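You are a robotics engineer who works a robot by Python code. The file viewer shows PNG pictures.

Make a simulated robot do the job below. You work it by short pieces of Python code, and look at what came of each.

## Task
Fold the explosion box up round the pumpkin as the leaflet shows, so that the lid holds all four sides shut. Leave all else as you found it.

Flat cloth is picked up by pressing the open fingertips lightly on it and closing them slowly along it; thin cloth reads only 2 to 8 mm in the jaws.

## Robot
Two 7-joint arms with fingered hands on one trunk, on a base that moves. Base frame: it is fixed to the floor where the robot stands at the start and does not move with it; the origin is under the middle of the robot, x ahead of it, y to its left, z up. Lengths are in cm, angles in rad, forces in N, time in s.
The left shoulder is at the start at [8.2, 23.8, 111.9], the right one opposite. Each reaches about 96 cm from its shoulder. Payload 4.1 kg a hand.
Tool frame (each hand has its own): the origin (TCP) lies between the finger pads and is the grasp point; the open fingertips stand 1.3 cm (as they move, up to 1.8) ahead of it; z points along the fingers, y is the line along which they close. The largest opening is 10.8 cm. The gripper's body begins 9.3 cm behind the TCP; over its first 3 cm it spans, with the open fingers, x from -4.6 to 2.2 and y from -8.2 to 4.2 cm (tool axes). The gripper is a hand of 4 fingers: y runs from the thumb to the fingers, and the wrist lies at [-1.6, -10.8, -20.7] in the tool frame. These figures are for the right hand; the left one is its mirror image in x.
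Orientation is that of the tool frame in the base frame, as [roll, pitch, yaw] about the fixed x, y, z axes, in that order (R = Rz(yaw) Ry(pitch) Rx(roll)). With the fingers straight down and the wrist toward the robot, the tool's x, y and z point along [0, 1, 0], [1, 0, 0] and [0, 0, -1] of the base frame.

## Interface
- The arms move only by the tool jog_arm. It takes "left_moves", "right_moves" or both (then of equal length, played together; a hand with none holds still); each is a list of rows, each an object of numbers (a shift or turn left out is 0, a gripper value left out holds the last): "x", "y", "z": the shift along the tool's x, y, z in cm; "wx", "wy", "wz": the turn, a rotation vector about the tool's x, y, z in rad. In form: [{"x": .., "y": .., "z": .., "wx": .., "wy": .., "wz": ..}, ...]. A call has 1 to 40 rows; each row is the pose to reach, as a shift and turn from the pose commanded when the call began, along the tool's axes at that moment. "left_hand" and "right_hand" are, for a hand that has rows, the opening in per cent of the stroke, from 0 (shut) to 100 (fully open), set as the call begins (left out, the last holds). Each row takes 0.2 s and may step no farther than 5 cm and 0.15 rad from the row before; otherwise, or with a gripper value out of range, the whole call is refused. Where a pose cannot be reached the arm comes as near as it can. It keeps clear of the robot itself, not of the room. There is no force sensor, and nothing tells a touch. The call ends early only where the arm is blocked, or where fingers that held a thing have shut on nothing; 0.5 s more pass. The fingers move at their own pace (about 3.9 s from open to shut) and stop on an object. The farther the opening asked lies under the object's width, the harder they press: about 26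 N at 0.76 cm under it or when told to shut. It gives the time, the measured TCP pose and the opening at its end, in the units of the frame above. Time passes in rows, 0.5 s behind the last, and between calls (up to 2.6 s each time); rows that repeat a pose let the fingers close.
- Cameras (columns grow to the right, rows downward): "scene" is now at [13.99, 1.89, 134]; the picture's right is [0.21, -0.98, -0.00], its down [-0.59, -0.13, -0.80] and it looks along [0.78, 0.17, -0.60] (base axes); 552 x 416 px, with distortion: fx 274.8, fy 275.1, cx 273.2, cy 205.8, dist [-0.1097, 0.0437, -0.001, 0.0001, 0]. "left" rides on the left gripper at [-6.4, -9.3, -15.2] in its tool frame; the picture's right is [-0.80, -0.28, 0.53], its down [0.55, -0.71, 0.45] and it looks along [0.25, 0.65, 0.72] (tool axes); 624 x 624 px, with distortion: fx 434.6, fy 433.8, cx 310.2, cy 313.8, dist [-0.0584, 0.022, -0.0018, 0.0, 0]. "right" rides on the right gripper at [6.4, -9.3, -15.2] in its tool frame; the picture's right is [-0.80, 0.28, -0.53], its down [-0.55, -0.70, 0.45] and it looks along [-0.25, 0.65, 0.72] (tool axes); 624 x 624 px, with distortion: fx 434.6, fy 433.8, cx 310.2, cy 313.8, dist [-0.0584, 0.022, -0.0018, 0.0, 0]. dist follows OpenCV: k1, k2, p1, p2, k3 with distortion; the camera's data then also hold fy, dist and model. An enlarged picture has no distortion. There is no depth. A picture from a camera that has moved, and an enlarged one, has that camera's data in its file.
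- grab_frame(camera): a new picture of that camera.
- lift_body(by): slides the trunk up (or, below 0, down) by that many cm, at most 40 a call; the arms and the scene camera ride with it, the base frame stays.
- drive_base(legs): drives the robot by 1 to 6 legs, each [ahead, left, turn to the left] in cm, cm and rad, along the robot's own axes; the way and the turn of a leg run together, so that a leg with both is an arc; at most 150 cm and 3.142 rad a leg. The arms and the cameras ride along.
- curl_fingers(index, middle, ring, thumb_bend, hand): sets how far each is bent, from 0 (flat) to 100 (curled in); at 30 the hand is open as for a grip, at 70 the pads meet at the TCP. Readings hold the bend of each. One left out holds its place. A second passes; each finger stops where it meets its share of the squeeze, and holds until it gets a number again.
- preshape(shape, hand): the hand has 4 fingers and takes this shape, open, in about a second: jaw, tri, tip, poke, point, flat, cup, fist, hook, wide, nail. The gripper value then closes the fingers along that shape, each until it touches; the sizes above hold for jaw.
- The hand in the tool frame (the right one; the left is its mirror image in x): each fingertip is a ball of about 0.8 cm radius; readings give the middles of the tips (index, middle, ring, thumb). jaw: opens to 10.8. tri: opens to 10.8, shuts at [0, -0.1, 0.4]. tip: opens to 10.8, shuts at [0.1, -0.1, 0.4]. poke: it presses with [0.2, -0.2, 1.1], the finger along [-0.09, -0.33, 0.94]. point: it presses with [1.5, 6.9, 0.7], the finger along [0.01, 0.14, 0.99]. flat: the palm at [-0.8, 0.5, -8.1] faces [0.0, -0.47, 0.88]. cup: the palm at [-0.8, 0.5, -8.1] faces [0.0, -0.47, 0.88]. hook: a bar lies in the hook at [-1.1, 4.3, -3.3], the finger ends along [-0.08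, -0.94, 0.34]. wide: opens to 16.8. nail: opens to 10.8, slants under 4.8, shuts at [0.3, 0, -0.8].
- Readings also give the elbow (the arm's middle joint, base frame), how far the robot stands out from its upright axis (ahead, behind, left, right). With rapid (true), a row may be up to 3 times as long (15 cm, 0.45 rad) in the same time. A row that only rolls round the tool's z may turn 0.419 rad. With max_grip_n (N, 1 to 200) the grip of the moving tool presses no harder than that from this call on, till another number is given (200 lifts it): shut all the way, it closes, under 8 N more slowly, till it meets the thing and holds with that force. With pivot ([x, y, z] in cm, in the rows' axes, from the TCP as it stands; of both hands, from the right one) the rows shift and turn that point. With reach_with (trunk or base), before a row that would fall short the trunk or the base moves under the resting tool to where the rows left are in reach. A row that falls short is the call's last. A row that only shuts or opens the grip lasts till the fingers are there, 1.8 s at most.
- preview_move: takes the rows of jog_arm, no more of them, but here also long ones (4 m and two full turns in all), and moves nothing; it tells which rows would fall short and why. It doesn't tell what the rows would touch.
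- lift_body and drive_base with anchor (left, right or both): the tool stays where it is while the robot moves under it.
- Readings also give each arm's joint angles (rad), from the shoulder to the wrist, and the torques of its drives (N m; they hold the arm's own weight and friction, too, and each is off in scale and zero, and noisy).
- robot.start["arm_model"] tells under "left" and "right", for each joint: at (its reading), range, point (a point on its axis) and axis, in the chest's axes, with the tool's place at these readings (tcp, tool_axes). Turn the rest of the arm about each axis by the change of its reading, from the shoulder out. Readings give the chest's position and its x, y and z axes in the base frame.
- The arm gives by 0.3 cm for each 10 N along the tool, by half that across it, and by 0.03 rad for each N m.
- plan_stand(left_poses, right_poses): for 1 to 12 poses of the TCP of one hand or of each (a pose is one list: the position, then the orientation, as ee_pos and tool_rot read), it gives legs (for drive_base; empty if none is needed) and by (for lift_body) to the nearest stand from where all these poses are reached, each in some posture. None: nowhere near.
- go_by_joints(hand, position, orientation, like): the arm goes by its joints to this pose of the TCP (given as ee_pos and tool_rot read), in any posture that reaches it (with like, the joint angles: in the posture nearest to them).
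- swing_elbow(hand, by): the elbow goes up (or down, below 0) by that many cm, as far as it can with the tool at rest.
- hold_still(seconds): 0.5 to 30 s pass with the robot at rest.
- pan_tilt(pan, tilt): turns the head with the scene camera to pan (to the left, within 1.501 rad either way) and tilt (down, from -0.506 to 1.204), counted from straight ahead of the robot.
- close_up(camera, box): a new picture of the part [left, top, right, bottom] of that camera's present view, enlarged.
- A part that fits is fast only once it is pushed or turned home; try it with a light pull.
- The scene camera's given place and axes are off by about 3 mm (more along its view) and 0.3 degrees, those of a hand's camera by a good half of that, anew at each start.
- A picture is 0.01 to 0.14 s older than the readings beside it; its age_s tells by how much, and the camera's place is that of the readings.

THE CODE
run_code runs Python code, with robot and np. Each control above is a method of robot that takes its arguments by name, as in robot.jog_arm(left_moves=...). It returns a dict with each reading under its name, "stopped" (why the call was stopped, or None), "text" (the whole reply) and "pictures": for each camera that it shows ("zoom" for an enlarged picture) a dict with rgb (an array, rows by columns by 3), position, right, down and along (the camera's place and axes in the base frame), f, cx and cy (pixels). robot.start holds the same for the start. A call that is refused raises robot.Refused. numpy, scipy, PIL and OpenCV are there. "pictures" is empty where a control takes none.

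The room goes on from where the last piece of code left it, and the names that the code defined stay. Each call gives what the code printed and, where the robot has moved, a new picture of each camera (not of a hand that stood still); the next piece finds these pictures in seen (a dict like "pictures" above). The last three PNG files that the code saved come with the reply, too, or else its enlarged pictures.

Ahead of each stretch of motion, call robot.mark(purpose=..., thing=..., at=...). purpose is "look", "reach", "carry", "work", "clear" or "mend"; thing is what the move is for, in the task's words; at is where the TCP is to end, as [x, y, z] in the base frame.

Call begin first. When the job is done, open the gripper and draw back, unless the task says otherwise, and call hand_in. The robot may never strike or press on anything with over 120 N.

Request:
begin()

```text
The code runs in /workdir/runs/start0.
t: 0.0
left_ee_pos: [52.13, 25.97, 94.84]
left_tool_rot: [-3.138, 0.002, 1.57]
left_width: 10.79
left_shape: jaw
left_bend: [30.0, 30.0, 30.0, 30.0]
left_fingertips: [[-0.84, 6.1, 0.39], [1.02, 6.15, 0.36], [2.74, 6.23, 0.11], [0.75, -6.09, 0.16]]
left_joint angles: [0.581, 0.813, -0.288, 2.519, 0.77, -2.016, 1.009]
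left_joint torques: [14.94, 8.5, 9.11, 3.54, -1.44, 0.15, -0.07]
left_elbow: [29.3, 48.81, 91.71]
right_ee_pos: [53.93, -16.11, 97.37]
right_tool_rot: [-3.139, 0.003, 1.572]
right_width: 10.8
right_shape: jaw
right_bend: [30.0, 30.0, 30.0, 30.0]
right_fingertips: [[0.94, 6.13, 0.44], [-0.95, 6.21, 0.47], [-2.87, 6.18, 0.08], [-0.69, -6.13, 0.17]]
right_joint angles: [0.902, 0.803, -0.628, 2.47, 0.833, -2.016, 1.33]
right_joint torques: [19.26, 5.78, 5.67, 1.55, -1.28, 0.39, 0.17]
right_elbow: [37.28, -45.49, 98.62]
trunk travel left (down, up): [-62.2, 31.8]
robot x, y, heading: [0.23, 0.28, 0.002]
stands out: [62.0, 28.9, 57.0, 53.5]
chest position: [0.37, 0.09, 111.53]
chest axes: [[1.0, 0.0, -0.0036], [0.0, 1.0, -0.0003], [0.0036, 0.0003, 1.0]]
head pan, tilt: [0.213, 0.644]
at 0 s; pictures: scene, right, left
```

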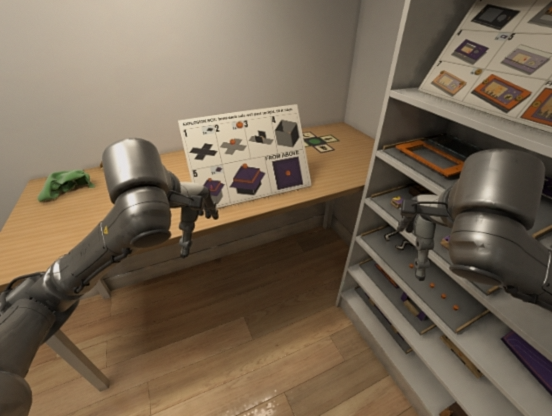

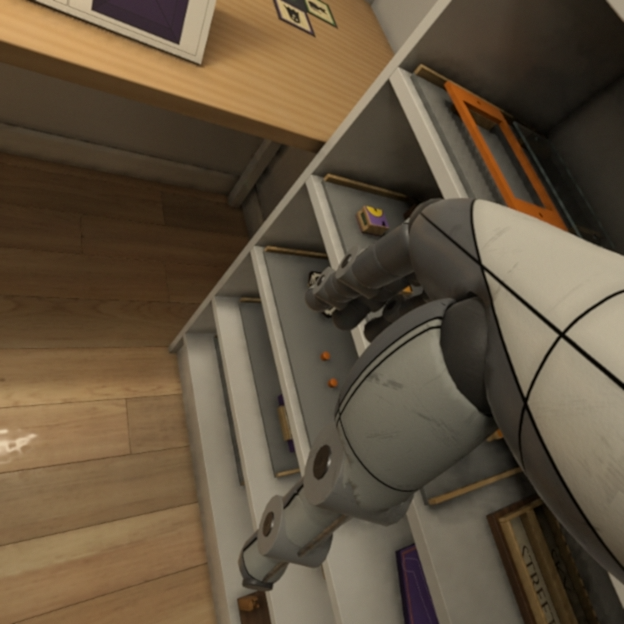

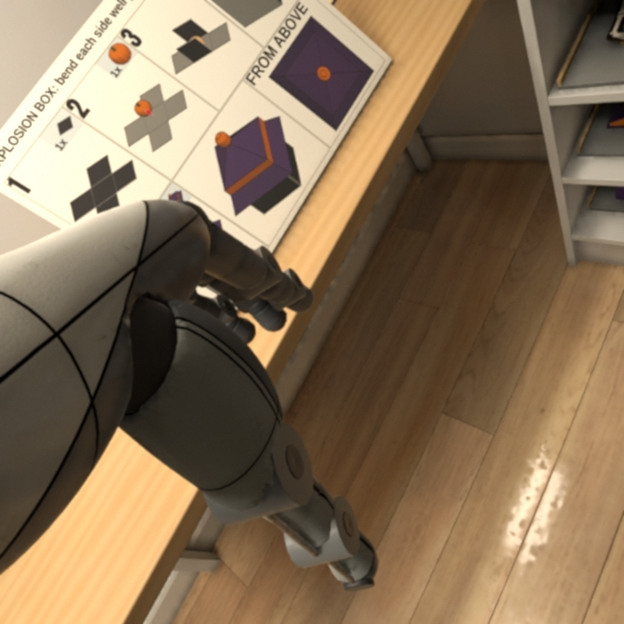

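```python
from PIL import Image
import cv2
def save(p,name): Image.fromarray(p['rgb'] if isinstance(p,dict) else p).save(name)
r=robot.close_up(camera='scene',box=[170,95,320,215]); save(r['pictures']['zoom'],'a.png'); print(r['pictures']['zoom']['rgb'].shape)
r=robot.close_up(camera='scene',box=[340,100,552,416]); save(r['pictures']['zoom'],'b.png')
r=robot.close_up(camera='left',box=[0,0,400,260]); save(r['pictures']['zoom'],'c.png')
print(robot.start['arm_model'])
print(robot.start.keys())
```

```text
(417, 552, 3)
{'left': {'at': [0.58067, 0.81367, -0.28746, 2.51903, 0.77021, -2.01516, 1.00967], 'range': [[-1.15192, 2.96706], [-0.40143, 2.56563], [-2.56563, 2.56563], [0.03491, 2.51327], [-2.86234, 2.86234], [-2.00713, 2.00713], [-3.00197, 3.00197]], 'point': [[6.59, 16.53, 0.06], [7.79, 23.79, 0.41], [13.3, 31.65, -5.89], [28.92, 48.88, -19.58], [33.34, 41.15, -13.08], [40.46, 27.45, 4.47], [43.79, 27.45, 0.1]], 'axis': [[0.0011, -0.9553, -0.2958], [0.8342, -0.1623, 0.5271], [-0.4798, -0.6848, 0.5485], [0.0242, -0.6353, -0.7719], [-0.1216, 0.7645, -0.633], [-0.6735, -0.532, -0.5131], [-0.606, 0.0, 0.7955]], 'slides': [False, False, False, False, False, False, False], 'tcp': [51.39, 25.83, -16.16], 'tool_axes': [[0.0001, 1.0, 0.0002], [1.0, -0.0001, 0.0052], [0.0052, 0.0002, -1.0]]}, 'right': {'at': [0.90321, 0.80233, -0.62832, 2.47034, 0.83182, -2.01638, 1.32959], 'range': [[-1.15192, 2.96706], [-0.40143, 2.56563], [-2.56563, 2.56563], [0.03491, 2.51327], [-2.86234, 2.86234], [-2.00713, 2.00713], [-3.00197, 3.00197]], 'point': [[6.59, -16.6, 0.05], [8.3, -23.71, 0.84], [16.22, -30.84, -3.45], [36.98, -45.48, -12.55], [39.16, -35.89, -7.57], [42.15, -17.77, 6.89], [45.48, -17.77, 2.52]], 'axis': [[-0.0011, -0.9554, 0.2952], [-0.6164, -0.2318, -0.7525], [0.6896, -0.6203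, -0.3738], [0.0549, -0.4699, 0.881], [-0.0909, 0.8763, 0.4731], [0.772, -0.2381, 0.5894], [0.6069, 0.0003, -0.7948]], 'slides': [False, False, False, False, False, False, False], 'tcp': [53.1, -16.15, -13.74], 'tool_axes': [[-0.0008, 1.0, -0.0003], [1.0, 0.0008, 0.0064], [0.0064, -0.0003, -1.0]]}}
dict_keys(['stopped', 'text', 't', 'left_ee_pos', 'left_tool_rot', 'left_width', 'left_shape', 'left_bend', 'left_fingertips', 'left_joint angles', 'left_joint torques', 'left_elbow', 'right_ee_pos', 'right_tool_rot', 'right_width', 'right_shape', 'right_bend', 'right_fingertips', 'right_joint angles', 'right_joint torques', 'right_elbow', 'trunk travel left (down, up)', 'robot x, y, heading', 'stands out', 'chest position', 'chest axes', 'head pan, tilt', 'pictures', 'arm_model'])
at 0 s; pictures: a.png, b.png, c.png
```

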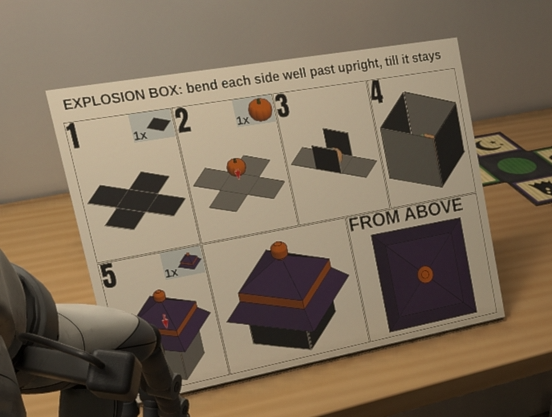

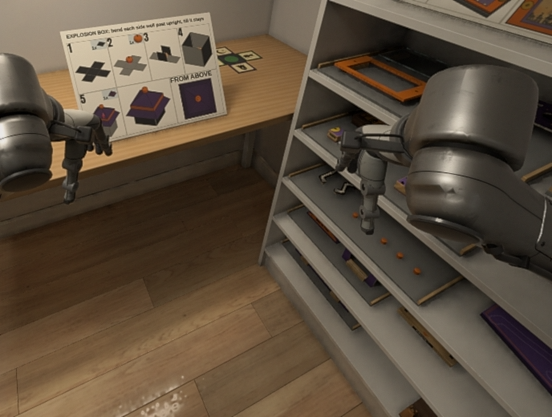

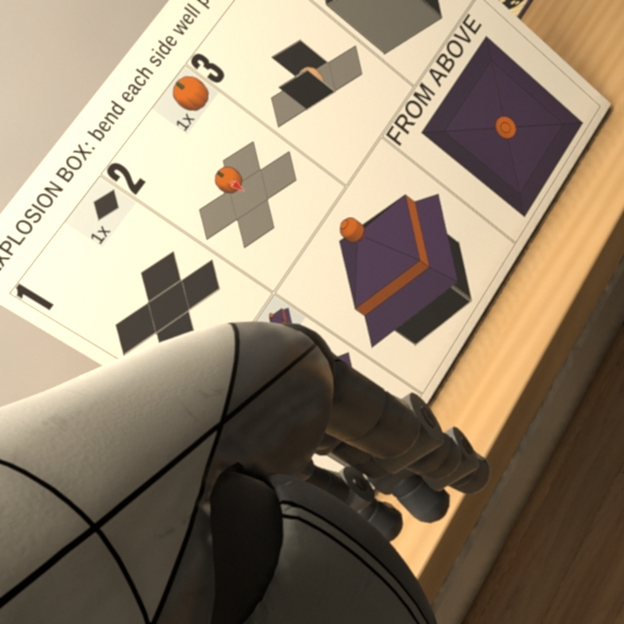

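```python
r=robot.close_up(camera='scene',box=[285,110,375,180]); save(r['pictures']['zoom'],'a.png')
r=robot.close_up(camera='scene',box=[0,120,200,300]); save(r['pictures']['zoom'],'b.png')
r=robot.close_up(camera='scene',box=[380,0,552,200]); save(r['pictures']['zoom'],'c.png')
print({k:v for k,v in r['pictures']['zoom'].items() if k!='rgb'})
print({k:v for k,v in robot.start['pictures']['scene'].items() if k!='rgb'})
```

```text
{'position': array([ 13.99,   1.89, 134.  ]), 'right': array([ 2.120e-01, -9.773e-01, -5.000e-04]), 'down': array([-0.5894, -0.1274, -0.7978]), 'along': array([ 0.7796,  0.1694, -0.603 ]), 'f': 535.6, 'cx': -37.2, 'cy': 428.6, 'age_s': 0.035}
{'position': array([ 13.99,   1.89, 134.  ]), 'right': array([ 2.120e-01, -9.773e-01, -5.000e-04]), 'down': array([-0.5894, -0.1274, -0.7978]), 'along': array([ 0.7796,  0.1694, -0.603 ]), 'f': 274.8, 'cx': 273.2, 'cy': 205.8, 'fy': 275.1, 'dist': array([-1.097e-01,  4.370e-02, -1.000e-03,  1.000e-04,  0.000e+00]), 'model': 'radial', 'age_s': 0.035}
at 0 s; pictures: a.png, b.png, c.png
```

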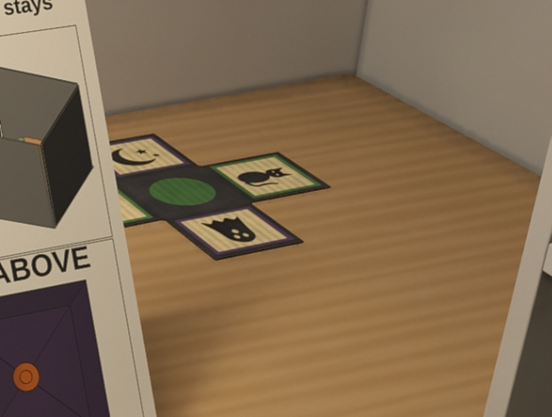

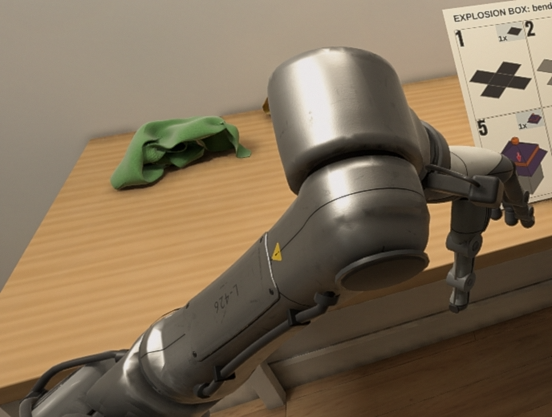

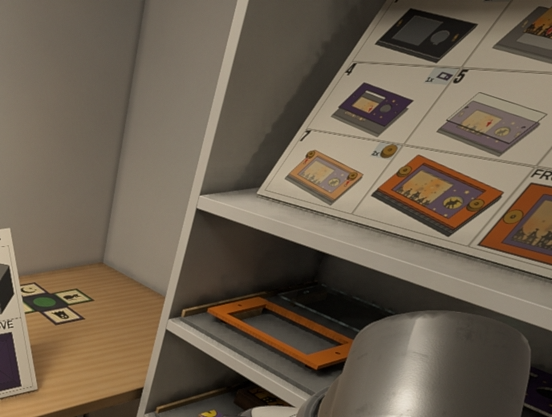

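```python
from scipy.spatial.transform import Rotation as Rot
def ray(p,u,v):
    if 'dist' in p:
        K=np.array([[p['f'],0,p['cx']],[0,p.get('fy',p['f']),p['cy']],[0,0,1.]])
        x,y=cv2.undistortPointsIter(np.array([[[u,v]]],float),K,np.array(p['dist'],float),None,None,(cv2.TERM_CRITERIA_COUNT,50,0))[0,0]
    else:
        x,y=(u-p['cx'])/p['f'],(v-p['cy'])/p['f']
    d=np.array(p['right'])*x+np.array(p['down'])*y+np.array(p['along'])
    return np.array(p['position'],float),d/np.linalg.norm(d)
def onz(p,u,v,z):
    o,d=ray(p,u,v); return o+d*(z-o[2])/d[2]
def tri(*obs):
    A=np.zeros((3,3));b=np.zeros(3);rs=[]
    for p,u,v in obs:
        o,d=ray(p,u,v);M=np.eye(3)-np.outer(d,d);A+=M;b+=M@o;rs.append((o,M))
    x=np.linalg.solve(A,b)
    return x,[round(float(np.linalg.norm(M@(x-o))),2) for o,M in rs]
def proj(p,X):
    X=np.atleast_2d(np.array(X,float))-p['position']
    x=X@p['right']/(X@p['along']);y=X@p['down']/(X@p['along'])
    if 'dist' in p:
        k1,k2,p1,p2,k3=p['dist'];r2=x*x+y*y;g=1+k1*r2+k2*r2*r2+k3*r2**3
        x,y=x*g+2*p1*x*y+p2*(r2+2*x*x),y*g+p1*(r2+2*y*y)+2*p2*x*y
    return np.c_[p['f']*x+p['cx'],p.get('fy',p['f'])*y+p['cy']]
np.set_printoptions(precision=2,suppress=True)
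S0=robot.start['pictures']
print(tri((S0['scene'],312,185),(S0['left'],392,62),(S0['right'],202,64)))
print(tri((S0['scene'],287.5,172.5),(S0['left'],323.5,73.5)))
```

```text
(array([101.76,   6.13,  78.11]), [0.14, 0.41, 0.3])
(array([98.21, 14.92, 84.38]), [0.15, 0.15])
at 0 s; pictures: none, as the robot has not moved
```

```python
s=S0['scene']
for n,(u,v) in dict(tf_r=(364,185),tf_m=(215,222),tf_l=(0,281),tb_r=(343,122),tb_l=(30,179),box=(315,141.5),leafL=(200,211),leafR=(312,185),cloth=(60,190),tr=(375,140)).items(): print(n,onz(s,u,v,77.5))
for n,(u,v) in dict(shelf_foot=(337,305),shelf_foot2=(415,416),leg=(105,388)).items(): print(n,onz(s,u,v,0))
print(onz(S0['right'],171,350,0),onz(S0['right'],216,624,0),onz(S0['left'],569,264,0))
print(tri((s,330,151),(S0['right'],314,36)))
print(tri((s,339,140),(S0['right'],338,28)))
```

```text
tf_r [107.31 -13.5   77.5 ]
tf_m [74.78 34.04 77.5 ]
tf_l [39.55 81.2  77.5 ]
tb_r [175.21  -5.    77.5 ]
tb_l [ 83.49 122.    77.5 ]
box [143.39   8.64  77.5 ]
leafL [79.02 41.13 77.5 ]
leafR [102.94   6.13  77.5 ]
cloth [ 79.28 101.59  77.5 ]
tr [152.72 -21.46  77.5 ]
shelf_foot [105.55 -14.4    0.  ]
shelf_foot2 [ 58.05 -48.78   0.  ]
leg [39.46 84.35  0.  ]
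[104.99 -14.36   0.  ] [ 50.77 -55.7    0.  ] [105.05 -13.87   0.  ]
(array([142.96,   0.02,  74.3 ]), [1.08, 1.08])
(array([149.39,  -3.34,  77.15]), [0.23, 0.23])
at 0 s; pictures: none, as the robot has not moved
```

```python
TH=0.621
U=np.array([np.cos(TH),np.sin(TH),0]);V=np.array([-np.sin(TH),np.cos(TH),0]);Z=np.array([0,0,1.])
RM=np.c_[U,V,Z]
def toroom(p): return np.array(p)@RM
def tobase(q): return RM@np.array(q,float)
print(toroom(tri((s,179,121),(S0['left'],-18,190))[0]))
robot.mark(purpose='look',thing='pumpkin and lid behind the leaflet',at=[53.9,-16.1,125])
r=robot.lift_body(by=28); print(r['text'])
```

```text
[107.88 -12.28 101.83]
t: 4.0
left_ee_pos: [52.14, 25.98, 122.87]
left_tool_rot: [-3.137, 0.002, 1.57]
left_width: 10.79
left_shape: jaw
left_bend: [30.0, 30.0, 30.0, 30.0]
left_fingertips: [[-0.84, 6.1, 0.39], [1.02, 6.15, 0.36], [2.74, 6.23, 0.11], [0.75, -6.09, 0.16]]
left_joint angles: [0.579, 0.813, -0.286, 2.52, 0.771, -2.016, 1.011]
left_joint torques: [15.38, 8.75, 9.3, 3.89, -1.36, 0.09, -0.04]
left_elbow: [29.12, 48.88, 119.74]
right_ee_pos: [53.9, -16.03, 125.29]
right_tool_rot: [-3.137, 0.003, 1.572]
right_width: 10.8
right_shape: jaw
right_bend: [30.0, 30.0, 30.0, 30.0]
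right_fingertips: [[0.94, 6.13, 0.44], [-0.95, 6.21, 0.47], [-2.87, 6.18, 0.08], [-0.69, -6.13, 0.17]]
right_joint angles: [0.904, 0.801, -0.63, 2.471, 0.834, -2.018, 1.332]
right_joint torques: [20.21, 5.75, 4.78, 1.39, -1.21, 0.34, 0.26]
right_elbow: [37.46, -45.39, 126.52]
trunk travel left (down, up): [-90.2, 3.8]
robot x, y, heading: [0.23, 0.28, 0.002]
stands out: [62.1, 28.9, 57.0, 53.5]
chest position: [0.43, -0.05, 139.57]
chest axes: [[1.0, 0.0, -0.004], [0.0, 1.0, -0.0003], [0.004, 0.0003, 1.0]]
head pan, tilt: [0.213, 0.644]
at 4 s; pictures: scene, right, left
```

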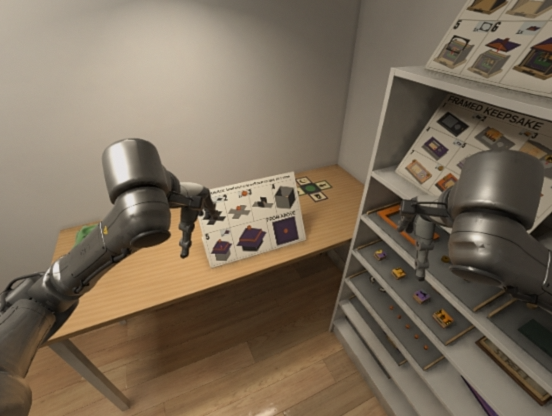

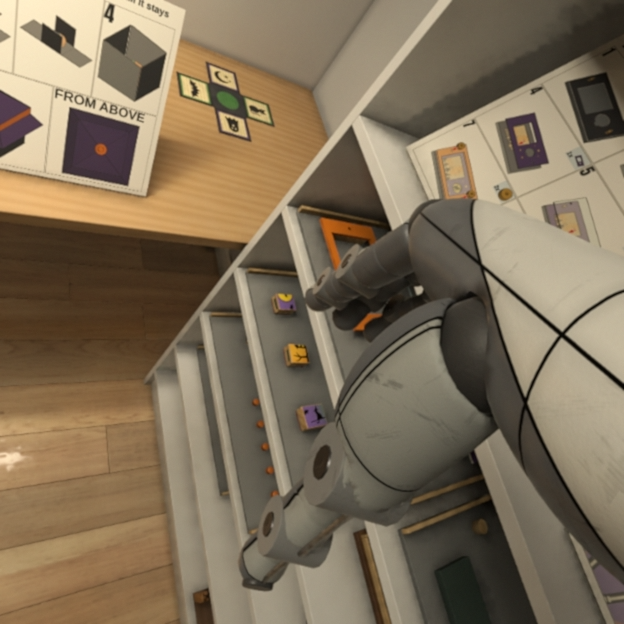

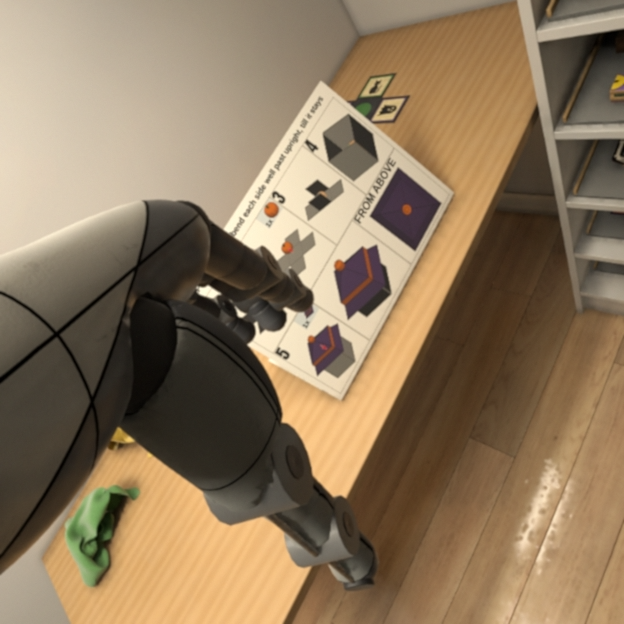

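```python
S1=dict(seen)
r=robot.close_up(camera='right',box=[150,30,310,190]); save(r['pictures']['zoom'],'a.png'); Z1=r['pictures']['zoom']
robot.mark(purpose='look',thing='pumpkin and lid',at=[53.9,-16.1,125])
r=robot.pan_tilt(pan=-1.1,tilt=0.75); print(r['head pan, tilt'])
```

```text
[-1.101, 0.75]
at 6 s; pictures: scene, a.png
```

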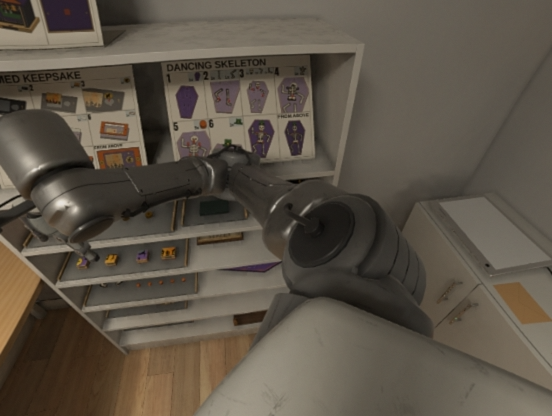

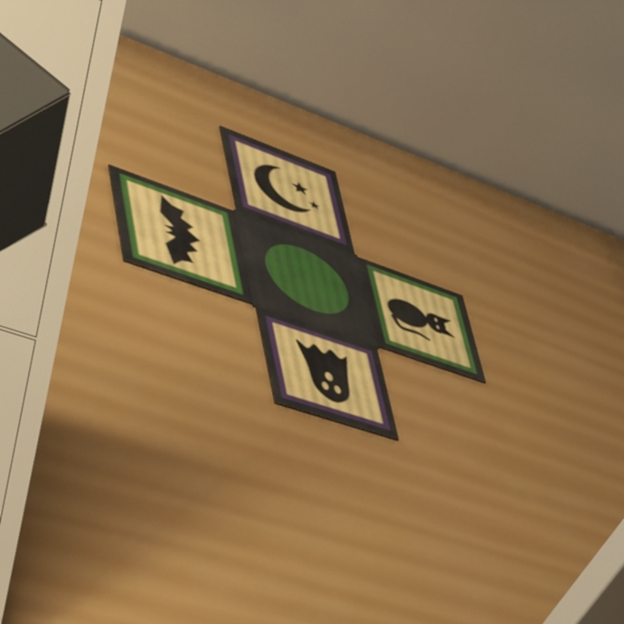

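```python
def T(*o):
    x,e=tri(*o); return toroom(x),e
print('leaf TR',T((S1['scene'],292,172),(S1['left'],322,82),(S1['right'],185,9),(S0['scene'],297,104)))
print('leaf BR',T((S1['scene'],305,240),(S1['left'],453,193),(S1['right'],146,195)))
print('leaf BL',T((S1['scene'],210,267),(S1['left'],342,398)))
print('tab corner',T((S1['scene'],338,165),(S1['left'],361,37),(S1['right'],312,91),(S0['scene'],343,122)))
print('shelf top',T((S1['scene'],392,67),(seen['scene'],-20,60)))
for uv in [(220,127),(335,172),(356,257),(463,296),(486,383),(378,349),(398,440),(275,403),(256,305),(124,261),(108,165),(233,209)]:
    print(toroom(onz(Z1,*uv,77.3)))
AM=robot.start['arm_model']
def fk(hand,q):
    m=AM[hand];R=np.eye(3);t=np.zeros(3);pts=[];axs=[]
    for i in range(7):
        p=R@np.array(m['point'][i])+t;a=R@np.array(m['axis'][i]);a/=np.linalg.norm(a)
        pts.append(p);axs.append(a)
        Ri=Rot.from_rotvec(a*(q[i]-m['at'][i])).as_matrix()
        R=Ri@R;t=Ri@(t-p)+p
    return R@np.array(m['tcp'])+t,R@np.array(m['tool_axes']).T,np.array(pts),np.array(axs)
print(fk('left',r['left_joint angles'])[:3])
```

```text
leaf TR (array([100.3 , -53.54, 104.59]), [0.52, 0.33, 0.38, 0.2])
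leaf BR (array([ 85.98, -53.59,  78.44]), [0.25, 0.19, 0.27])
leaf BL (array([ 83.78, -11.75,  82.37]), [0.17, 0.17])
tab corner (array([ 137.99, -105.29,   78.11]), [0.41, 0.28, 0.45, 0.41])
shelf top (array([-40.8 ,  47.37, 173.7 ]), [0.11, 0.11])
[134.54 -72.22  77.3 ]
[134.61 -80.5   77.3 ]
[126.26 -80.54  77.3 ]
[126.28 -88.77  77.3 ]
[117.92 -88.7   77.3 ]
[117.72 -80.52  77.3 ]
[109.71 -80.37  77.3 ]
[109.72 -72.11  77.3 ]
[118.03 -72.18  77.3 ]
[118.02 -63.92  77.3 ]
[126.37 -63.9   77.3 ]
[126.56 -71.94  77.3 ]
(array([ 51.31,  25.88, -16.18]), array([[-0.,  1.,  0.],
       [ 1.,  0., -0.],
       [-0.,  0., -1.]]), array([[  6.59,  16.53,   0.06],
       [  7.79,  23.79,   0.41],
       [ 13.29,  31.65,  -5.91],
       [ 28.88,  48.88, -19.62],
       [ 33.3 ,  41.17, -13.1 ],
       [ 40.43,  27.51,   4.48],
       [ 43.75,  27.51,   0.1 ]]))
at 6 s; pictures: none, as the robot has not moved
```

```python
def drive_to(u,v,h,last,**kw):
    x,y,hd=last['robot x, y, heading']
    g=tobase([u,v,0])[:2]-np.array([x,y])
    dh=h+TH-hd
    c,s_=np.cos(hd),np.sin(hd)
    d=np.array([c*g[0]+s_*g[1],-s_*g[0]+c*g[1]])
    return d,dh
d,dh=drive_to(42,-8,-0.05,r);print(d,dh)
# arc form: twist whose exponential gives d
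def twist(d,dh):
    if abs(dh)<1e-4: return d
    A=np.array([[np.sin(dh),-(1-np.cos(dh))],[1-np.cos(dh),np.sin(dh)]])/dh
    return np.linalg.solve(A,d)
tw=twist(d,dh);print(tw)
robot.mark(purpose='reach',thing='pumpkin on the table',at=list(tobase([95,-27,125])))
robot.pan_tilt(pan=-0.3,tilt=0.85)
r=robot.drive_base(legs=[[float(tw[0]),float(tw[1]),float(dh)]]);print(r['text'])
print(toroom(r['robot x, y, heading'][:2]+[0]))
```

```text
[38.62 17.57] 0.569
[42.57  6.11]
t: 10.4
left_ee_pos: [68.42, 67.85, 122.9]
left_tool_rot: [-3.139, 0.001, 2.146]
left_width: 10.79
left_shape: jaw
left_bend: [30.0, 30.0, 30.0, 30.0]
left_fingertips: [[-0.84, 6.1, 0.39], [1.02, 6.15, 0.36], [2.74, 6.23, 0.11], [0.75, -6.09, 0.16]]
left_joint angles: [0.579, 0.813, -0.283, 2.527, 0.775, -2.021, 1.014]
left_joint torques: [14.92, 8.31, 9.04, 3.98, -1.38, 0.1, -0.06]
left_elbow: [36.58, 74.66, 119.87]
right_ee_pos: [92.67, 33.51, 125.37]
right_tool_rot: [-3.137, 0.003, 2.146]
right_width: 10.8
right_shape: jaw
right_bend: [30.0, 30.0, 30.0, 30.0]
right_fingertips: [[0.94, 6.13, 0.44], [-0.95, 6.21, 0.47], [-2.87, 6.18, 0.08], [-0.69, -6.13, 0.17]]
right_joint angles: [0.906, 0.803, -0.627, 2.477, 0.838, -2.023, 1.335]
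right_joint torques: [18.88, 6.63, 5.0, 1.43, -1.34, 0.48, 0.2]
right_elbow: [94.74, 0.13, 126.93]
trunk travel left (down, up): [-90.2, 3.8]
robot x, y, heading: [38.65, 17.7, 0.578]
stands out: [62.1, 28.9, 57.1, 53.4]
chest position: [39.27, 18.21, 139.41]
chest axes: [[0.8398, 0.5428, -0.0059], [-0.5428, 0.8398, -0.0011], [0.0043, 0.0041, 1.0]]
head pan, tilt: [-0.302, 0.85]
[41.73 -8.09  0.  ]
at 10 s; pictures: scene, right, left
```

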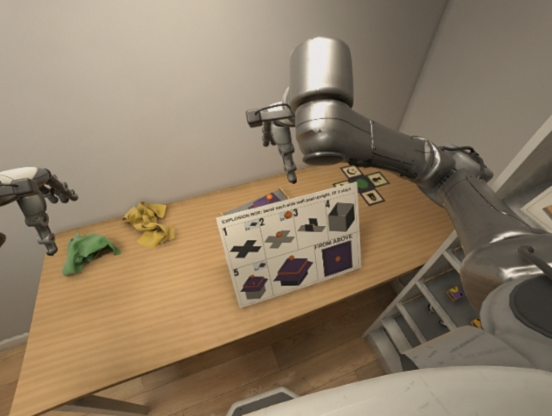

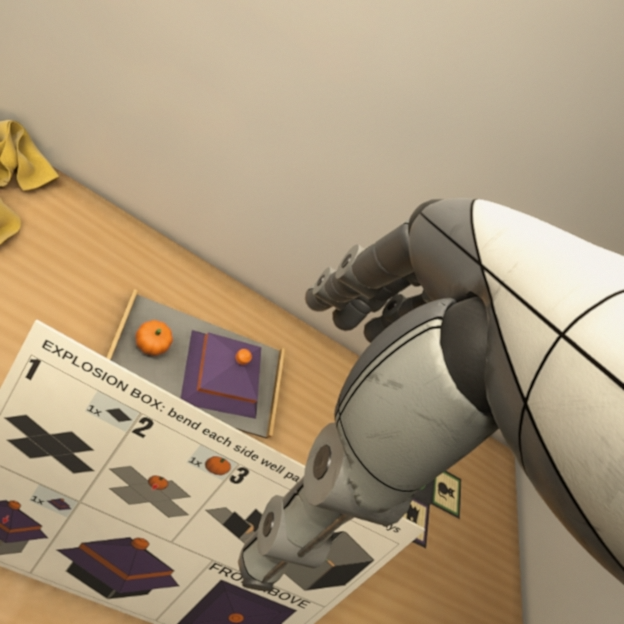

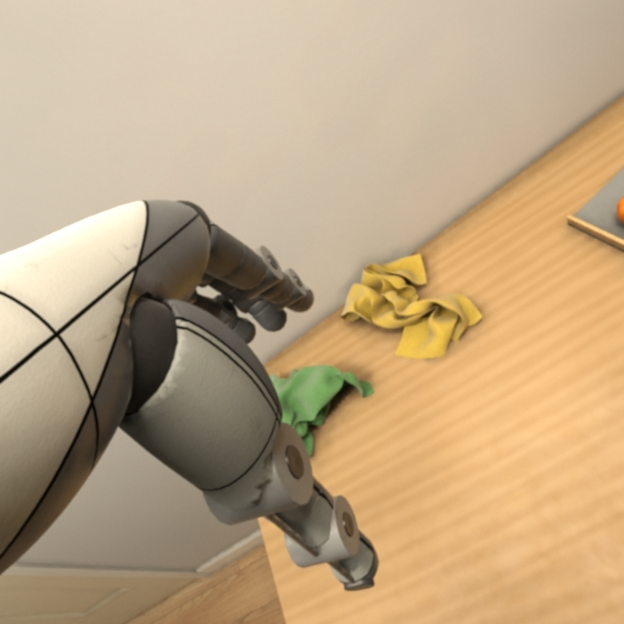

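```python
S2=dict(seen)
def zoom(cam,box,name):
    p=robot.close_up(camera=cam,box=[int(b) for b in box])['pictures']['zoom'];save(p,name);return p
Z2r=zoom('right',[100,270,300,470],'a.png')
Z2s=zoom('scene',[225,170,305,230],'b.png')
Z2b=zoom('scene',[325,155,405,215],'c.png')
```

```text
at 10 s; pictures: a.png, b.png, c.png
```

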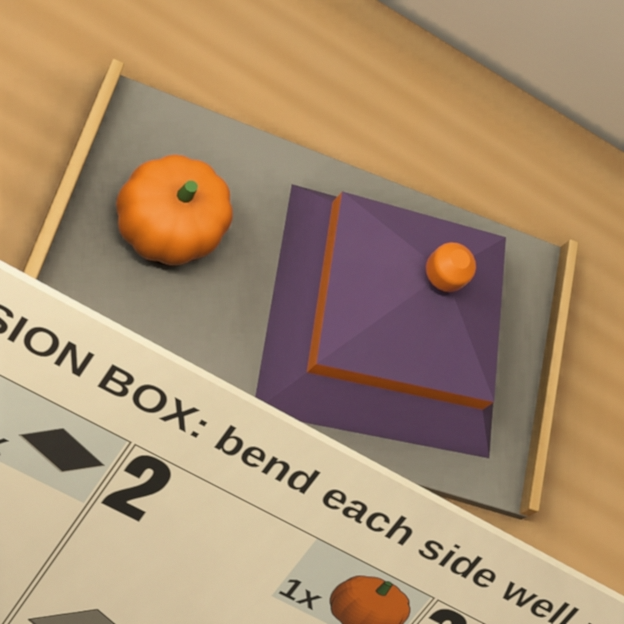

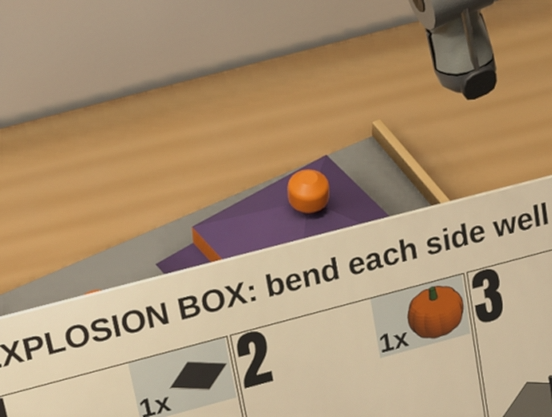

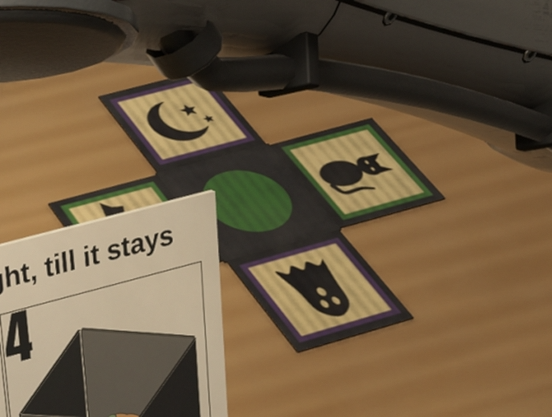

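```python
print('knob',T((Z2r,451,267),(Z2s,308,191)))
print('tray BL',T((Z2r,118,62),(S2['left'],569,217)))
print('tray BR',T((Z2r,572,241),(Z2s,377,122)))
print('band FL',T((Z2r,342,193),(Z2s,193,227)))
print('band FR',T((Z2r,505,237),(Z2s,327,156)))
print('skirt FL',T((Z2r,292,185),(Z2s,157,265)))
print('leaf TL',T((S2['right'],36,320),(S2['scene'],217,213)))
print('leaf TR',T((S2['right'],422,529),(Z2b,214,190),(S1['left'],322,82),(S1['right'],185,9)))
A=[(220,127),(356,257),(463,296),(486,383),(378,349),(398,440),(275,403),(256,305),(108,165),(233,209)]
B=[(98,96),(268,145),(372,118),(445,199),(338,230),(413,319),(299,352),(228,262),(49,203),(158,174)]
for a,b in zip(A,B): print(T((Z1,*a),(Z2b,*b)))
for n,uv,z in [('pump',(175,209),80.5),('pl',(117,209),80.5),('pr',(233,209),80.5),('sk',(292,185),78.6),('sk',(256,398),78.6),('sk',(489,458),78.6),('trayFR',(524,518),78)]:
    print(n,toroom(onz(Z2r,*uv,z)))
print('base',[toroom(onz(S2['scene'],*uv,25)) for uv in [(232,405),(283,388),(297,395)]])
print('shelf',toroom(onz(S2['scene'],363,337,0)),toroom(onz(S2['scene'],412,375,0)))
print('table front',[toroom(onz(S2['scene'],*uv,78)) for uv in [(15,407),(250,322),(410,263)]])
```

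```text
knob (array([119.58, -33.04,  86.23]), [0.15, 0.15])
tray BL (array([123.88, -14.63,  80.09]), [0.22, 0.22])
tray BR (array([129.46, -40.82,  79.36]), [0.22, 0.22])
band FL (array([122.28, -27.25,  82.75]), [0.18, 0.18])
band FR (array([125.66, -36.27,  81.79]), [0.2, 0.2])
skirt FL (array([123.52, -25.26,  78.98]), [0.21, 0.21])
leaf TL (array([100.08, -12.61, 108.02]), [0.06, 0.06])
leaf TR (array([100.87, -53.92, 104.22]), [0.29, 0.12, 0.35, 0.36])
(array([133.19, -71.68,  78.09]), [0.05, 0.05])
(array([125.03, -79.91,  78.07]), [0.05, 0.05])
(array([124.91, -87.93,  78.15]), [0.07, 0.07])
(array([116.74, -87.9 ,  78.09]), [0.09, 0.09])
(array([116.88, -80.01,  77.83]), [0.1, 0.1])
(array([108.59, -79.66,  78.14]), [0.08, 0.08])
(array([108.6 , -71.55,  78.18]), [0.02, 0.02])
(array([116.31, -71.38,  78.49]), [0.08, 0.08])
(array([124.87, -63.43,  78.29]), [0.01, 0.01])
(array([124.59, -71.16,  78.6 ]), [0.0, 0.0])
pump [118.3  -20.66  80.5 ]
pl [116.85 -18.42  80.5 ]
pr [119.83 -23.    80.5 ]
sk [123.85 -25.11  78.6 ]
sk [112.56 -28.5   78.6 ]
sk [115.44 -40.67  78.6 ]
trayFR [113.68 -43.82  78.  ]
base [array([68.58,  1.88, 25.  ]), array([ 67.3, -20.2,  25. ]), array([ 62.82, -24.78,  25.  ])]
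shelf [ 77.05 -72.91   0.  ] [ 50.69 -87.08   0.  ]
table front [array([80.99, 48.54, 78.  ]), array([ 81.79, -13.62,  78.  ]), array([ 81.41, -70.95,  78.  ])]
at 10 s; pictures: none, as the robot has not moved
```

```python
from scipy.optimize import least_squares
def rodr(a,th):
    K=np.array([[0,-a[2],a[1]],[a[2],0,-a[0]],[-a[1],a[0],0]]);return np.eye(3)+np.sin(th)*K+(1-np.cos(th))*K@K
AMn={h:{k:np.array(v,float) for k,v in AM[h].items()} for h in AM}
def fk(hand,q):
    m=AMn[hand];R=np.eye(3);t=np.zeros(3);pts=[];axs=[]
    for i in range(7):
        p=R@m['point'][i]+t;a=R@m['axis'][i];a=a/np.linalg.norm(a)
        pts.append(p);axs.append(a)
        Ri=rodr(a,q[i]-m['at'][i]);R=Ri@R;t=Ri@(t-p)+p
    return R@m['tcp']+t,R@m['tool_axes'].T,np.array(pts),np.array(axs)
def Rz(a): return rodr([0,0,1],a)
def Rdown(yaw,pitch=0.,roll=0.):
    # room frame; yaw = direction of tool y from +u; pitch about tool x, roll about tool y
    return Rz(yaw)@np.array([[0,1,0],[1,0,0],[0,0,-1.]])@rodr([1,0,0],pitch)@rodr([0,1,0],roll)
def spheres(hand,q,st):
    tcp,R,p,a=fk(hand,q)
    a5=a[4]*np.sign(a[4]@(p[5]-p[4])); e=p[4]+a5*(a5@(p[5]-p[4]))
    a7=(p[6]-p[5])/np.linalg.norm(p[6]-p[5])
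    S=[(p[1],9)]+[(p[1]+(p[3]-p[1])*t,7) for t in np.linspace(.15,1,7)]+[(p[3]+(p[4]-p[3])*.5,6)]+[(p[4]+(e-p[4])*t,5.5) for t in np.linspace(0,1,6)]
    S+=[(p[5]+a7*t,5.5) for t in (-8,-4,0,5)]+[(p[6]+a7*t,4.5) for t in (4,8)]
    S+=[(tcp+R@np.array([6.4 if hand=='right' else -6.4,-9.3,-15.2]),3.5)]
    Rc=Rz(st[2]);c=np.array([st[0],st[1],st[3]])
    return np.array([x for x,_ in S])@Rc.T+c,np.array([x for _,x in S]),Rc@tcp+c,Rc@R,Rc@p[3]+c
def clear(P,rad):
    a=np.array([86,78.]);b=np.array([100.7,105.]);d=b-a
    t=np.clip(((P[:,[0,2]]-a)@d)/(d@d),0,1);dl=np.linalg.norm(P[:,[0,2]]-a-t[:,None]*d,axis=1)
    dv=np.maximum(np.maximum(-54-P[:,1],P[:,1]+11.5),0)
    leaf=np.hypot(dl,dv)-rad
    du=P[:,0]-77.5;dv=P[:,1]+72.5
    sh=np.where((du<0)&(dv<0),np.maximum(du,dv),np.hypot(np.maximum(du,0),np.maximum(dv,0)))-rad
    return np.array([leaf,sh,138.5-P[:,0]-rad,P[:,2]-78-rad,P[:,1]+105.5-rad])
def ik(hand,pos,R,st,q0,want=6,w0=0.05):
    rg=AMn[hand]['range']
    def f(q):
        P,rad,t,Rt,el=spheres(hand,q,st)
        c=clear(P,rad).min(axis=1)
        return np.r_[(t-pos)*3,Rot.from_matrix(Rt@R.T).as_rotvec()*60,np.maximum(want-c,0)*0.3,(q-q0)*w0]
    s=least_squares(f,np.clip(q0,rg[:,0]+.06,rg[:,1]-.06),bounds=(rg[:,0]+.05,rg[:,1]-.05),max_nfev=60)
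    P,rad,t,Rt,el=spheres(hand,s.x,st)
    return s.x,np.linalg.norm(t-pos),clear(P,rad).min(axis=1),el
def stand(r):
    c=toroom(r['chest position']);return [c[0],c[1],np.arctan2(r['chest axes'][0][1],r['chest axes'][0][0])-TH,c[2]]
print(stand(r))
h=np.pi/2
PL=[([118.3,-20.7,81],-h),([120.8,-75.7,80.5],-h+.3),([120.8,-66,79],-h),([119.6,-33,86],-h+.25),([120.8,-75.7,91],-h)]
PR=[([133,-75.7,78.5],0),([108,-75.7,78.5],0),([121,-75.7,86],0),([121,-88,78.5],-h),([121,-63,78.5],-h)]
import time;t0=time.time()
for st in [(62,-33,-0.35,122),(62,-33,-0.35,115),(63,-35,-0.3,122)]:
    print(st)
    for hand,PP in (('left',PL),('right',PR)):
        q=np.array(r[hand+'_joint angles'])
        for pos,yaw in PP:
            q,e,c,el=ik(hand,np.array(pos),Rdown(yaw),st,q)
            print(' ',hand,pos,round(e,2),c[:4],el,q)
print(time.time()-t0)
```

```text
[np.float64(42.533639472969455), np.float64(-8.039061710389777), np.float64(-0.047198938167759), np.float64(139.41)]
(62, -33, -0.35, 122)
  left [118.3, -20.7, 81] 0.0 [ 5.99 50.54 13.08  8.41] [ 95.59  14.4  102.8 ] [ 0.19  1.04 -0.41  2.07  1.38 -1.1  -0.6 ]
  left [120.8, -75.7, 80.5] 0.0 [ 5.99 31.15 12.45  7.91] [109.05 -35.68 116.28] [ 1.47  0.07 -1.87  1.    1.35 -0.4   0.6 ]
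  left [120.8, -66, 79] 0.0 [ 7.43 36.64 10.58  6.41] [113.82 -26.87 117.23] [ 1.42  0.33 -1.83  1.3   1.52 -0.35  0.09]
  left [119.6, -33, 86] 0.0 [ 6.24 49.66 13.5  13.41] [110.     7.51 121.63] [ 1.14  1.24 -1.67  2.15  0.84 -0.46  0.55]
  left [120.8, -75.7, 91] 0.0 [ 8.62 33.6  10.58 18.41] [111.18 -33.26 119.23] [ 1.49  0.18 -1.47  1.07  1.61 -0.71 -0.07]
  right [133, -75.7, 78.5] 0.02 [4.74 3.86 3.73 5.92] [ 90.86 -64.31  98.66] [ 0.85 -0.01  0.12  0.9   0.14 -1.08 -0.23]
  right [108, -75.7, 78.5] 0.01 [ 3.53  5.54 28.7   2.02] [ 75.71 -54.24  87.02] [ 0.3  -0.23  0.29  1.91  0.04 -1.57 -0.56]
  right [121, -75.7, 86] 0.0 [ 4.53  4.56 15.71  6.74] [ 83.98 -61.95  91.74] [ 0.59 -0.06  0.14  1.61  0.1  -1.55 -0.27]
  right [121, -88, 78.5] 0.0 [4.46 4.06 7.6  5.92] [ 88.98 -63.64  96.4 ] [ 0.77 -0.03  0.19  0.9  -0.69 -1.46  1.32]
  right [121, -63, 78.5] 0.11 [-0.13  4.6   7.57  5.85] [ 87.53 -62.43  94.75] [ 0.73  0.01 -0.72  1.18 -0.09 -1.96  1.93]
(62, -33, -0.35, 115)
  left [118.3, -20.7, 81] 0.0 [ 6.29 50.55 13.08  6.  ] [94.73 10.95 91.  ] [ 0.17  0.86 -0.1   2.16  1.37 -1.47 -0.54]
  left [120.8, -75.7, 80.5] 0.0 [ 5.99 31.15 12.45  7.91] [109.35 -36.64 118.2 ] [ 1.71  0.12 -2.05  1.16  1.52 -0.3   0.71]
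  left [120.8, -66, 79] 0.0 [ 6.01 36.64 10.58  6.41] [114.22 -27.47 118.35] [ 1.62  0.38 -1.94  1.43  1.67 -0.29  0.14]
  left [119.6, -33, 86] 0.0 [ 6.26 49.45 13.5  13.41] [109.7    7.35 121.89] [ 1.41  1.32 -1.82  2.24  0.99 -0.44  0.55]
  left [120.8, -75.7, 91] 0.0 [ 6.   33.62 10.58 18.41] [111.77 -32.83 118.15] [ 1.63  0.24 -1.51  1.13  1.75 -0.72 -0.05]
  right [133, -75.7, 78.5] 0.02 [4.47 3.35 3.73 5.92] [ 91.22 -65.24  92.36] [ 0.87  0.02  0.08  1.06  0.17 -1.26 -0.17]
  right [108, -75.7, 78.5] 0.02 [-1.86  5.46 28.71 -1.23] [ 81.94 -51.5   83.77] [ 0.49 -0.35  0.47  2.   -0.1  -1.76 -0.69]
  right [121, -75.7, 86] 0.03 [ 3.46  3.55 15.67  1.94] [ 86.38 -63.69  86.94] [ 0.68 -0.02  0.13  1.69  0.13 -1.71 -0.21]
  right [121, -88, 78.5] 0.01 [4.05 3.53 7.58 5.39] [ 89.67 -64.71  90.39] [ 0.8   0.    0.13  1.05 -0.63 -1.63  1.24]
  right [121, -63, 78.5] 0.06 [-4.42  5.4   7.48  3.17] [ 88.02 -54.09  88.17] [ 0.72 -0.24 -0.27  1.19 -0.62 -1.96  1.56]
(63, -35, -0.3, 122)
  left [118.3, -20.7, 81] 0.0 [ 5.99 49.2  13.08  8.41] [ 95.84  14.44 105.1 ] [ 0.25  1.11 -0.52  2.08  1.42 -1.03 -0.62]
  left [120.8, -75.7, 80.5] 0.0 [ 5.99 31.15 12.45  7.91] [110.14 -35.15 115.89] [ 1.46  0.07 -1.84  1.07  1.24 -0.43  0.65]
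  left [120.8, -66, 79] 0.0 [ 7.48 36.64 10.58  6.41] [114.31 -26.7  117.2 ] [ 1.42  0.32 -1.83  1.35  1.46 -0.35  0.13]
  left [119.6, -33, 86] 0.0 [ 6.32 48.37 13.5  13.41] [109.85   6.62 123.16] [ 1.23  1.22 -1.78  2.16  0.8  -0.41  0.58]
  left [120.8, -75.7, 91] 0.0 [ 8.74 33.63 10.58 18.41] [112.04 -32.98 119.31] [ 1.49  0.17 -1.48  1.14  1.58 -0.7  -0.03]
  right [133, -75.7, 78.5] 0.02 [4.25 3.08 3.73 5.92] [ 91.01 -64.45  95.95] [ 0.76 -0.02  0.15  1.07  0.09 -1.16 -0.22]
  right [108, -75.7, 78.5] 0.01 [ 3.19  3.53 28.7   1.55] [ 76.08 -54.16  86.55] [ 0.25 -0.26  0.31  1.99  0.02 -1.59 -0.56]
  right [121, -75.7, 86] 0.0 [ 4.56  3.43 15.71  5.3 ] [ 84.31 -62.91  90.3 ] [ 0.53 -0.05  0.14  1.72  0.09 -1.59 -0.24]
  right [121, -88, 78.5] 0.0 [4.31 3.1  7.6  5.91] [ 89.06 -64.15  94.05] [ 0.69 -0.03  0.19  1.06 -0.7  -1.53  1.29]
  right [121, -63, 78.5] 0.12 [-1.98  3.41  7.67  5.83] [ 87.26 -59.73  92.28] [ 0.62 -0.09 -0.52  1.22 -0.37 -1.96  1.8 ]
2.2387688159942627
at 10 s; pictures: none, as the robot has not moved
```

```python
PL=[([118.3,-20.7,81],-h),([120.8,-75.7,80.5],-h+.5),([120.8,-65,79],-h+.3)]
PR=[([133,-75.7,78.5],0),([108,-75.7,78.5],0),([121,-75.7,86],0),([121,-88,78.5],-h)]
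for st in [(62,-33,-0.35,128),(62,-30,-0.35,126),(64,-30,-0.35,128),(64,-31,-0.45,128),(66,-31,-0.35,130),(62,-31,-0.5,126)]:
    print(st)
    for hand,PP in (('left',PL),('right',PR)):
        q=np.array(r[hand+'_joint angles'])
        for pos,yaw in PP:
            q,e,c,el=ik(hand,np.array(pos),Rdown(yaw),st,q,want=8)
            print(' ',hand,pos,round(e,2),c[:4],el,q)
print(robot.preview_move(right_moves=[dict(y=20,x=-10)]))
Za=zoom('scene',[355,180,395,210],'a.png')
Zb=zoom('right',[400,465,480,555],'b.png')
Zc=zoom('right',[290,240,400,350],'c.png')
print(toroom(onz(S2['scene'],400,372,150)),toroom(onz(S2['scene'],400,372,140)),toroom(S2['scene']['position']))
```

```text
(62, -33, -0.35, 128)
  left [118.3, -20.7, 81] 0.01 [ 7.6  49.98 13.07  8.41] [104.99  12.91 122.69] [ 0.79  1.31 -1.45  1.99  1.53 -0.4  -0.56]
  left [120.8, -75.7, 80.5] 0.04 [ 5.41 29.76 13.09  7.92] [104.57 -40.81 121.76] [ 1.55 -0.13 -2.52  0.85  1.14 -0.08  1.5 ]
  left [120.8, -65, 79] 0.02 [10.1  33.86 12.45  6.43] [112.8  -28.14 120.81] [ 1.4   0.26 -2.14  1.21  0.57 -0.18  1.38]
  right [133, -75.7, 78.5] 0.05 [5.55 4.02 3.76 5.94] [ 91.56 -64.1  105.47] [ 0.88 -0.01  0.16  0.67  0.14 -0.88 -0.28]
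  right [108, -75.7, 78.5] 0.02 [ 7.74  5.61 28.7   5.94] [ 71.03 -57.33  91.18] [ 0.19 -0.11  0.15  1.8   0.14 -1.38 -0.45]
  right [121, -75.7, 86] 0.01 [ 5.17  5.44 15.71 11.6 ] [ 82.56 -60.58  96.6 ] [ 0.54 -0.09  0.17  1.51  0.08 -1.41 -0.33]
  right [121, -88, 78.5] 0.02 [5.07 4.39 7.6  5.94] [ 89.27 -63.25 102.62] [ 0.78 -0.05  0.27  0.71 -0.78 -1.3   1.41]
(62, -30, -0.35, 126)
  left [118.3, -20.7, 81] 0.01 [ 7.42 53.   13.06  8.41] [105.18  15.46 119.67] [ 0.76  1.29 -1.36  2.03  1.41 -0.47 -0.42]
  left [120.8, -75.7, 80.5] 0.05 [ 3.17 29.09 13.07  7.93] [103.58 -37.36 115.97] [ 1.41 -0.14 -1.97  0.68  1.37 -0.41  0.75]
  left [120.8, -65, 79] 0.02 [ 8.   33.86 12.45  6.43] [112.16 -25.38 116.92] [ 1.34  0.25 -1.89  1.21  0.92 -0.36  0.88]
  right [133, -75.7, 78.5] 0.04 [5.67 5.15 3.74 5.94] [ 91.21 -64.14 104.  ] [ 0.88  0.08  0.03  0.7   0.29 -0.92 -0.25]
  right [108, -75.7, 78.5] 0.01 [ 5.98  7.44 28.7   4.88] [ 73.29 -55.2   89.88] [ 0.26 -0.11  0.26  1.8   0.16 -1.46 -0.52]
  right [121, -75.7, 86] 0.01 [ 5.34  5.44 15.71 10.19] [ 82.72 -61.11  95.19] [ 0.56 -0.    0.15  1.52  0.16 -1.44 -0.3 ]
  right [121, -88, 78.5] 0.02 [5.49 4.84 7.6  5.94] [ 88.85 -63.64 101.08] [ 0.78  0.06  0.1   0.73 -0.58 -1.36  1.41]
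(64, -30, -0.35, 128)
  left [118.3, -20.7, 81] 0.01 [ 7.45 53.15 13.06  8.41] [105.77  16.12 119.17] [ 0.65  1.26 -1.29  2.05  1.29 -0.49 -0.37]
  left [120.8, -75.7, 80.5] 0.04 [ 4.12 29.79 13.07  7.93] [105.14 -37.68 117.76] [ 1.41 -0.16 -2.1   0.72  1.31 -0.35  0.94]
  left [120.8, -65, 79] 0.02 [ 9.27 33.86 12.45  6.43] [113.66 -25.62 117.74] [ 1.31  0.23 -1.94  1.21  0.79 -0.35  1.02]
  right [133, -75.7, 78.5] 0.04 [5.77 5.26 3.74 5.94] [ 91.08 -64.28 103.54] [ 0.8   0.08 -0.01  0.8   0.29 -0.93 -0.24]
  right [108, -75.7, 78.5] 0.02 [ 6.68  6.85 28.7   5.94] [ 72.41 -55.67  91.01] [ 0.18 -0.08  0.21  1.82  0.2  -1.41 -0.5 ]
  right [121, -75.7, 86] 0.01 [ 5.49  5.58 15.71 10.77] [ 82.55 -60.96  95.77] [ 0.5   0.01  0.13  1.56  0.18 -1.42 -0.3 ]
  right [121, -88, 78.5] 0.02 [5.56 4.97 7.6  5.94] [ 88.82 -63.69 101.09] [ 0.71  0.06  0.06  0.8  -0.56 -1.36  1.42]
(64, -31, -0.45, 128)
  left [118.3, -20.7, 81] 0.01 [ 7.52 50.75 13.06  8.41] [106.59  15.09 121.2 ] [ 0.49  1.38 -1.21  2.1   1.28 -0.41 -0.37]
  left [120.8, -75.7, 80.5] 0.0 [ 7.95 29.78 13.07  7.91] [109.7  -39.23 122.02] [ 1.5   0.02 -2.33  0.98  0.87 -0.23  1.62]
  left [120.8, -65, 79] 0.02 [11.57 33.86 12.45  6.43] [116.57 -28.57 121.88] [ 1.4   0.35 -2.18  1.28  0.3  -0.22  1.71]
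  right [133, -75.7, 78.5] 0.05 [6.09 4.76 3.75 5.94] [ 91.73 -64.38 107.15] [ 0.93 -0.01 -0.03  0.57  0.29 -0.82 -0.26]
  right [108, -75.7, 78.5] 0.02 [ 6.74  6.93 28.7   5.94] [ 72.3  -55.58  91.71] [ 0.23 -0.14  0.13  1.75  0.15 -1.39 -0.51]
  right [121, -75.7, 86] 0.01 [ 5.36  5.72 15.71 12.06] [ 82.36 -60.57  97.06] [ 0.56 -0.09  0.08  1.47  0.13 -1.39 -0.33]
  right [121, -88, 78.5] 0.02 [5.49 4.81 7.6  5.94] [ 89.28 -63.43 103.76] [ 0.82 -0.05  0.11  0.63 -0.67 -1.28  1.45]
(66, -31, -0.35, 130)
  left [118.3, -20.7, 81] 0.0 [ 7.62 52.23 13.07  8.41] [107.7   15.33 121.57] [ 0.67  1.27 -1.42  2.06  1.18 -0.39 -0.29]
  left [120.8, -75.7, 80.5] 0.02 [ 6.45 29.78 13.08  7.92] [106.55 -40.05 121.86] [ 1.51 -0.2  -2.52  0.81  1.08 -0.13  1.58]
  left [120.8, -65, 79] 0.02 [11.57 33.86 12.45  6.43] [115.43 -28.43 121.61] [ 1.39  0.19 -2.2   1.18  0.36 -0.19  1.65]
  right [133, -75.7, 78.5] 0.05 [5.95 4.83 3.75 5.94] [ 90.91 -64.54 103.13] [ 0.71  0.07 -0.02  0.89  0.27 -0.94 -0.23]
  right [108, -75.7, 78.5] 0.02 [ 6.82  6.98 28.7   5.94] [ 72.3  -55.27  92.5 ] [ 0.12 -0.1   0.2   1.84  0.2  -1.37 -0.52]
  right [121, -75.7, 86] 0.01 [ 5.36  5.78 15.71 11.44] [ 82.53 -60.63  96.44] [ 0.43 -0.02  0.12  1.61  0.17 -1.41 -0.32]
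  right [121, -88, 78.5] 0.02 [5.5  4.93 7.6  5.94] [ 88.85 -63.66 101.11] [ 0.64  0.04  0.07  0.87 -0.59 -1.35  1.41]
(62, -31, -0.5, 126)
  left [118.3, -20.7, 81] 0.01 [ 7.55 49.77 13.06  8.41] [106.41  13.98 122.44] [ 0.52  1.47 -1.22  2.11  1.4  -0.37 -0.42]
  left [120.8, -75.7, 80.5] 0.0 [ 7.95 29.78 13.07  7.91] [110.01 -38.97 121.79] [ 1.52  0.13 -2.28  1.05  0.87 -0.26  1.58]
  left [120.8, -65, 79] 0.02 [11.57 33.86 12.45  6.43] [116.31 -27.93 121.17] [ 1.4   0.45 -2.13  1.35  0.41 -0.24  1.57]
  right [133, -75.7, 78.5] 0.25 [8.49 4.43 4.01 6.  ] [ 92.51 -64.99 112.56] [ 1.22  0.05 -1.38  0.25  1.59 -0.53 -0.15]
  right [108, -75.7, 78.5] 9.21 [13.69 -0.01 16.5   1.04] [ 89.69 -70.5  110.87] [ 1.19  0.19 -2.03  0.08  2.81 -1.1  -0.76]
  right [121, -75.7, 86] 5.79 [11.3   3.61  7.78 11.7 ] [ 93.44 -66.53 116.2 ] [ 1.38  0.09 -2.23  0.08  2.81 -0.97 -0.49]
  right [121, -88, 78.5] 0.73 [6.89 4.74 6.31 5.7 ] [ 90.92 -63.79 108.76] [ 1.2  -0.02 -2.52  0.08  1.95 -1.07  1.71]
{'stopped': None, 'text': 'every row is in reach\nright fingertips at the last pose, as now bent (base frame): [[119.4, 39.9, 125.0], [120.5, 38.3, 125.0], [121.5, 36.8, 125.4], [110.0, 31.9, 125.2]]', 'every row is in reach': '', 'right fingertips at the last pose, as now bent (base frame)': [[119.4, 39.9, 125.0], [120.5, 38.3, 125.0], [121.5, 36.8, 125.4], [110.0, 31.9, 125.2]], 'pictures': {}}
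[ 54.95 -15.43 150.  ] [ 54.91 -19.87 140.  ] [ 55.   -10.9  160.23]
at 10 s; pictures: scene, a.png, b.png, c.png
```

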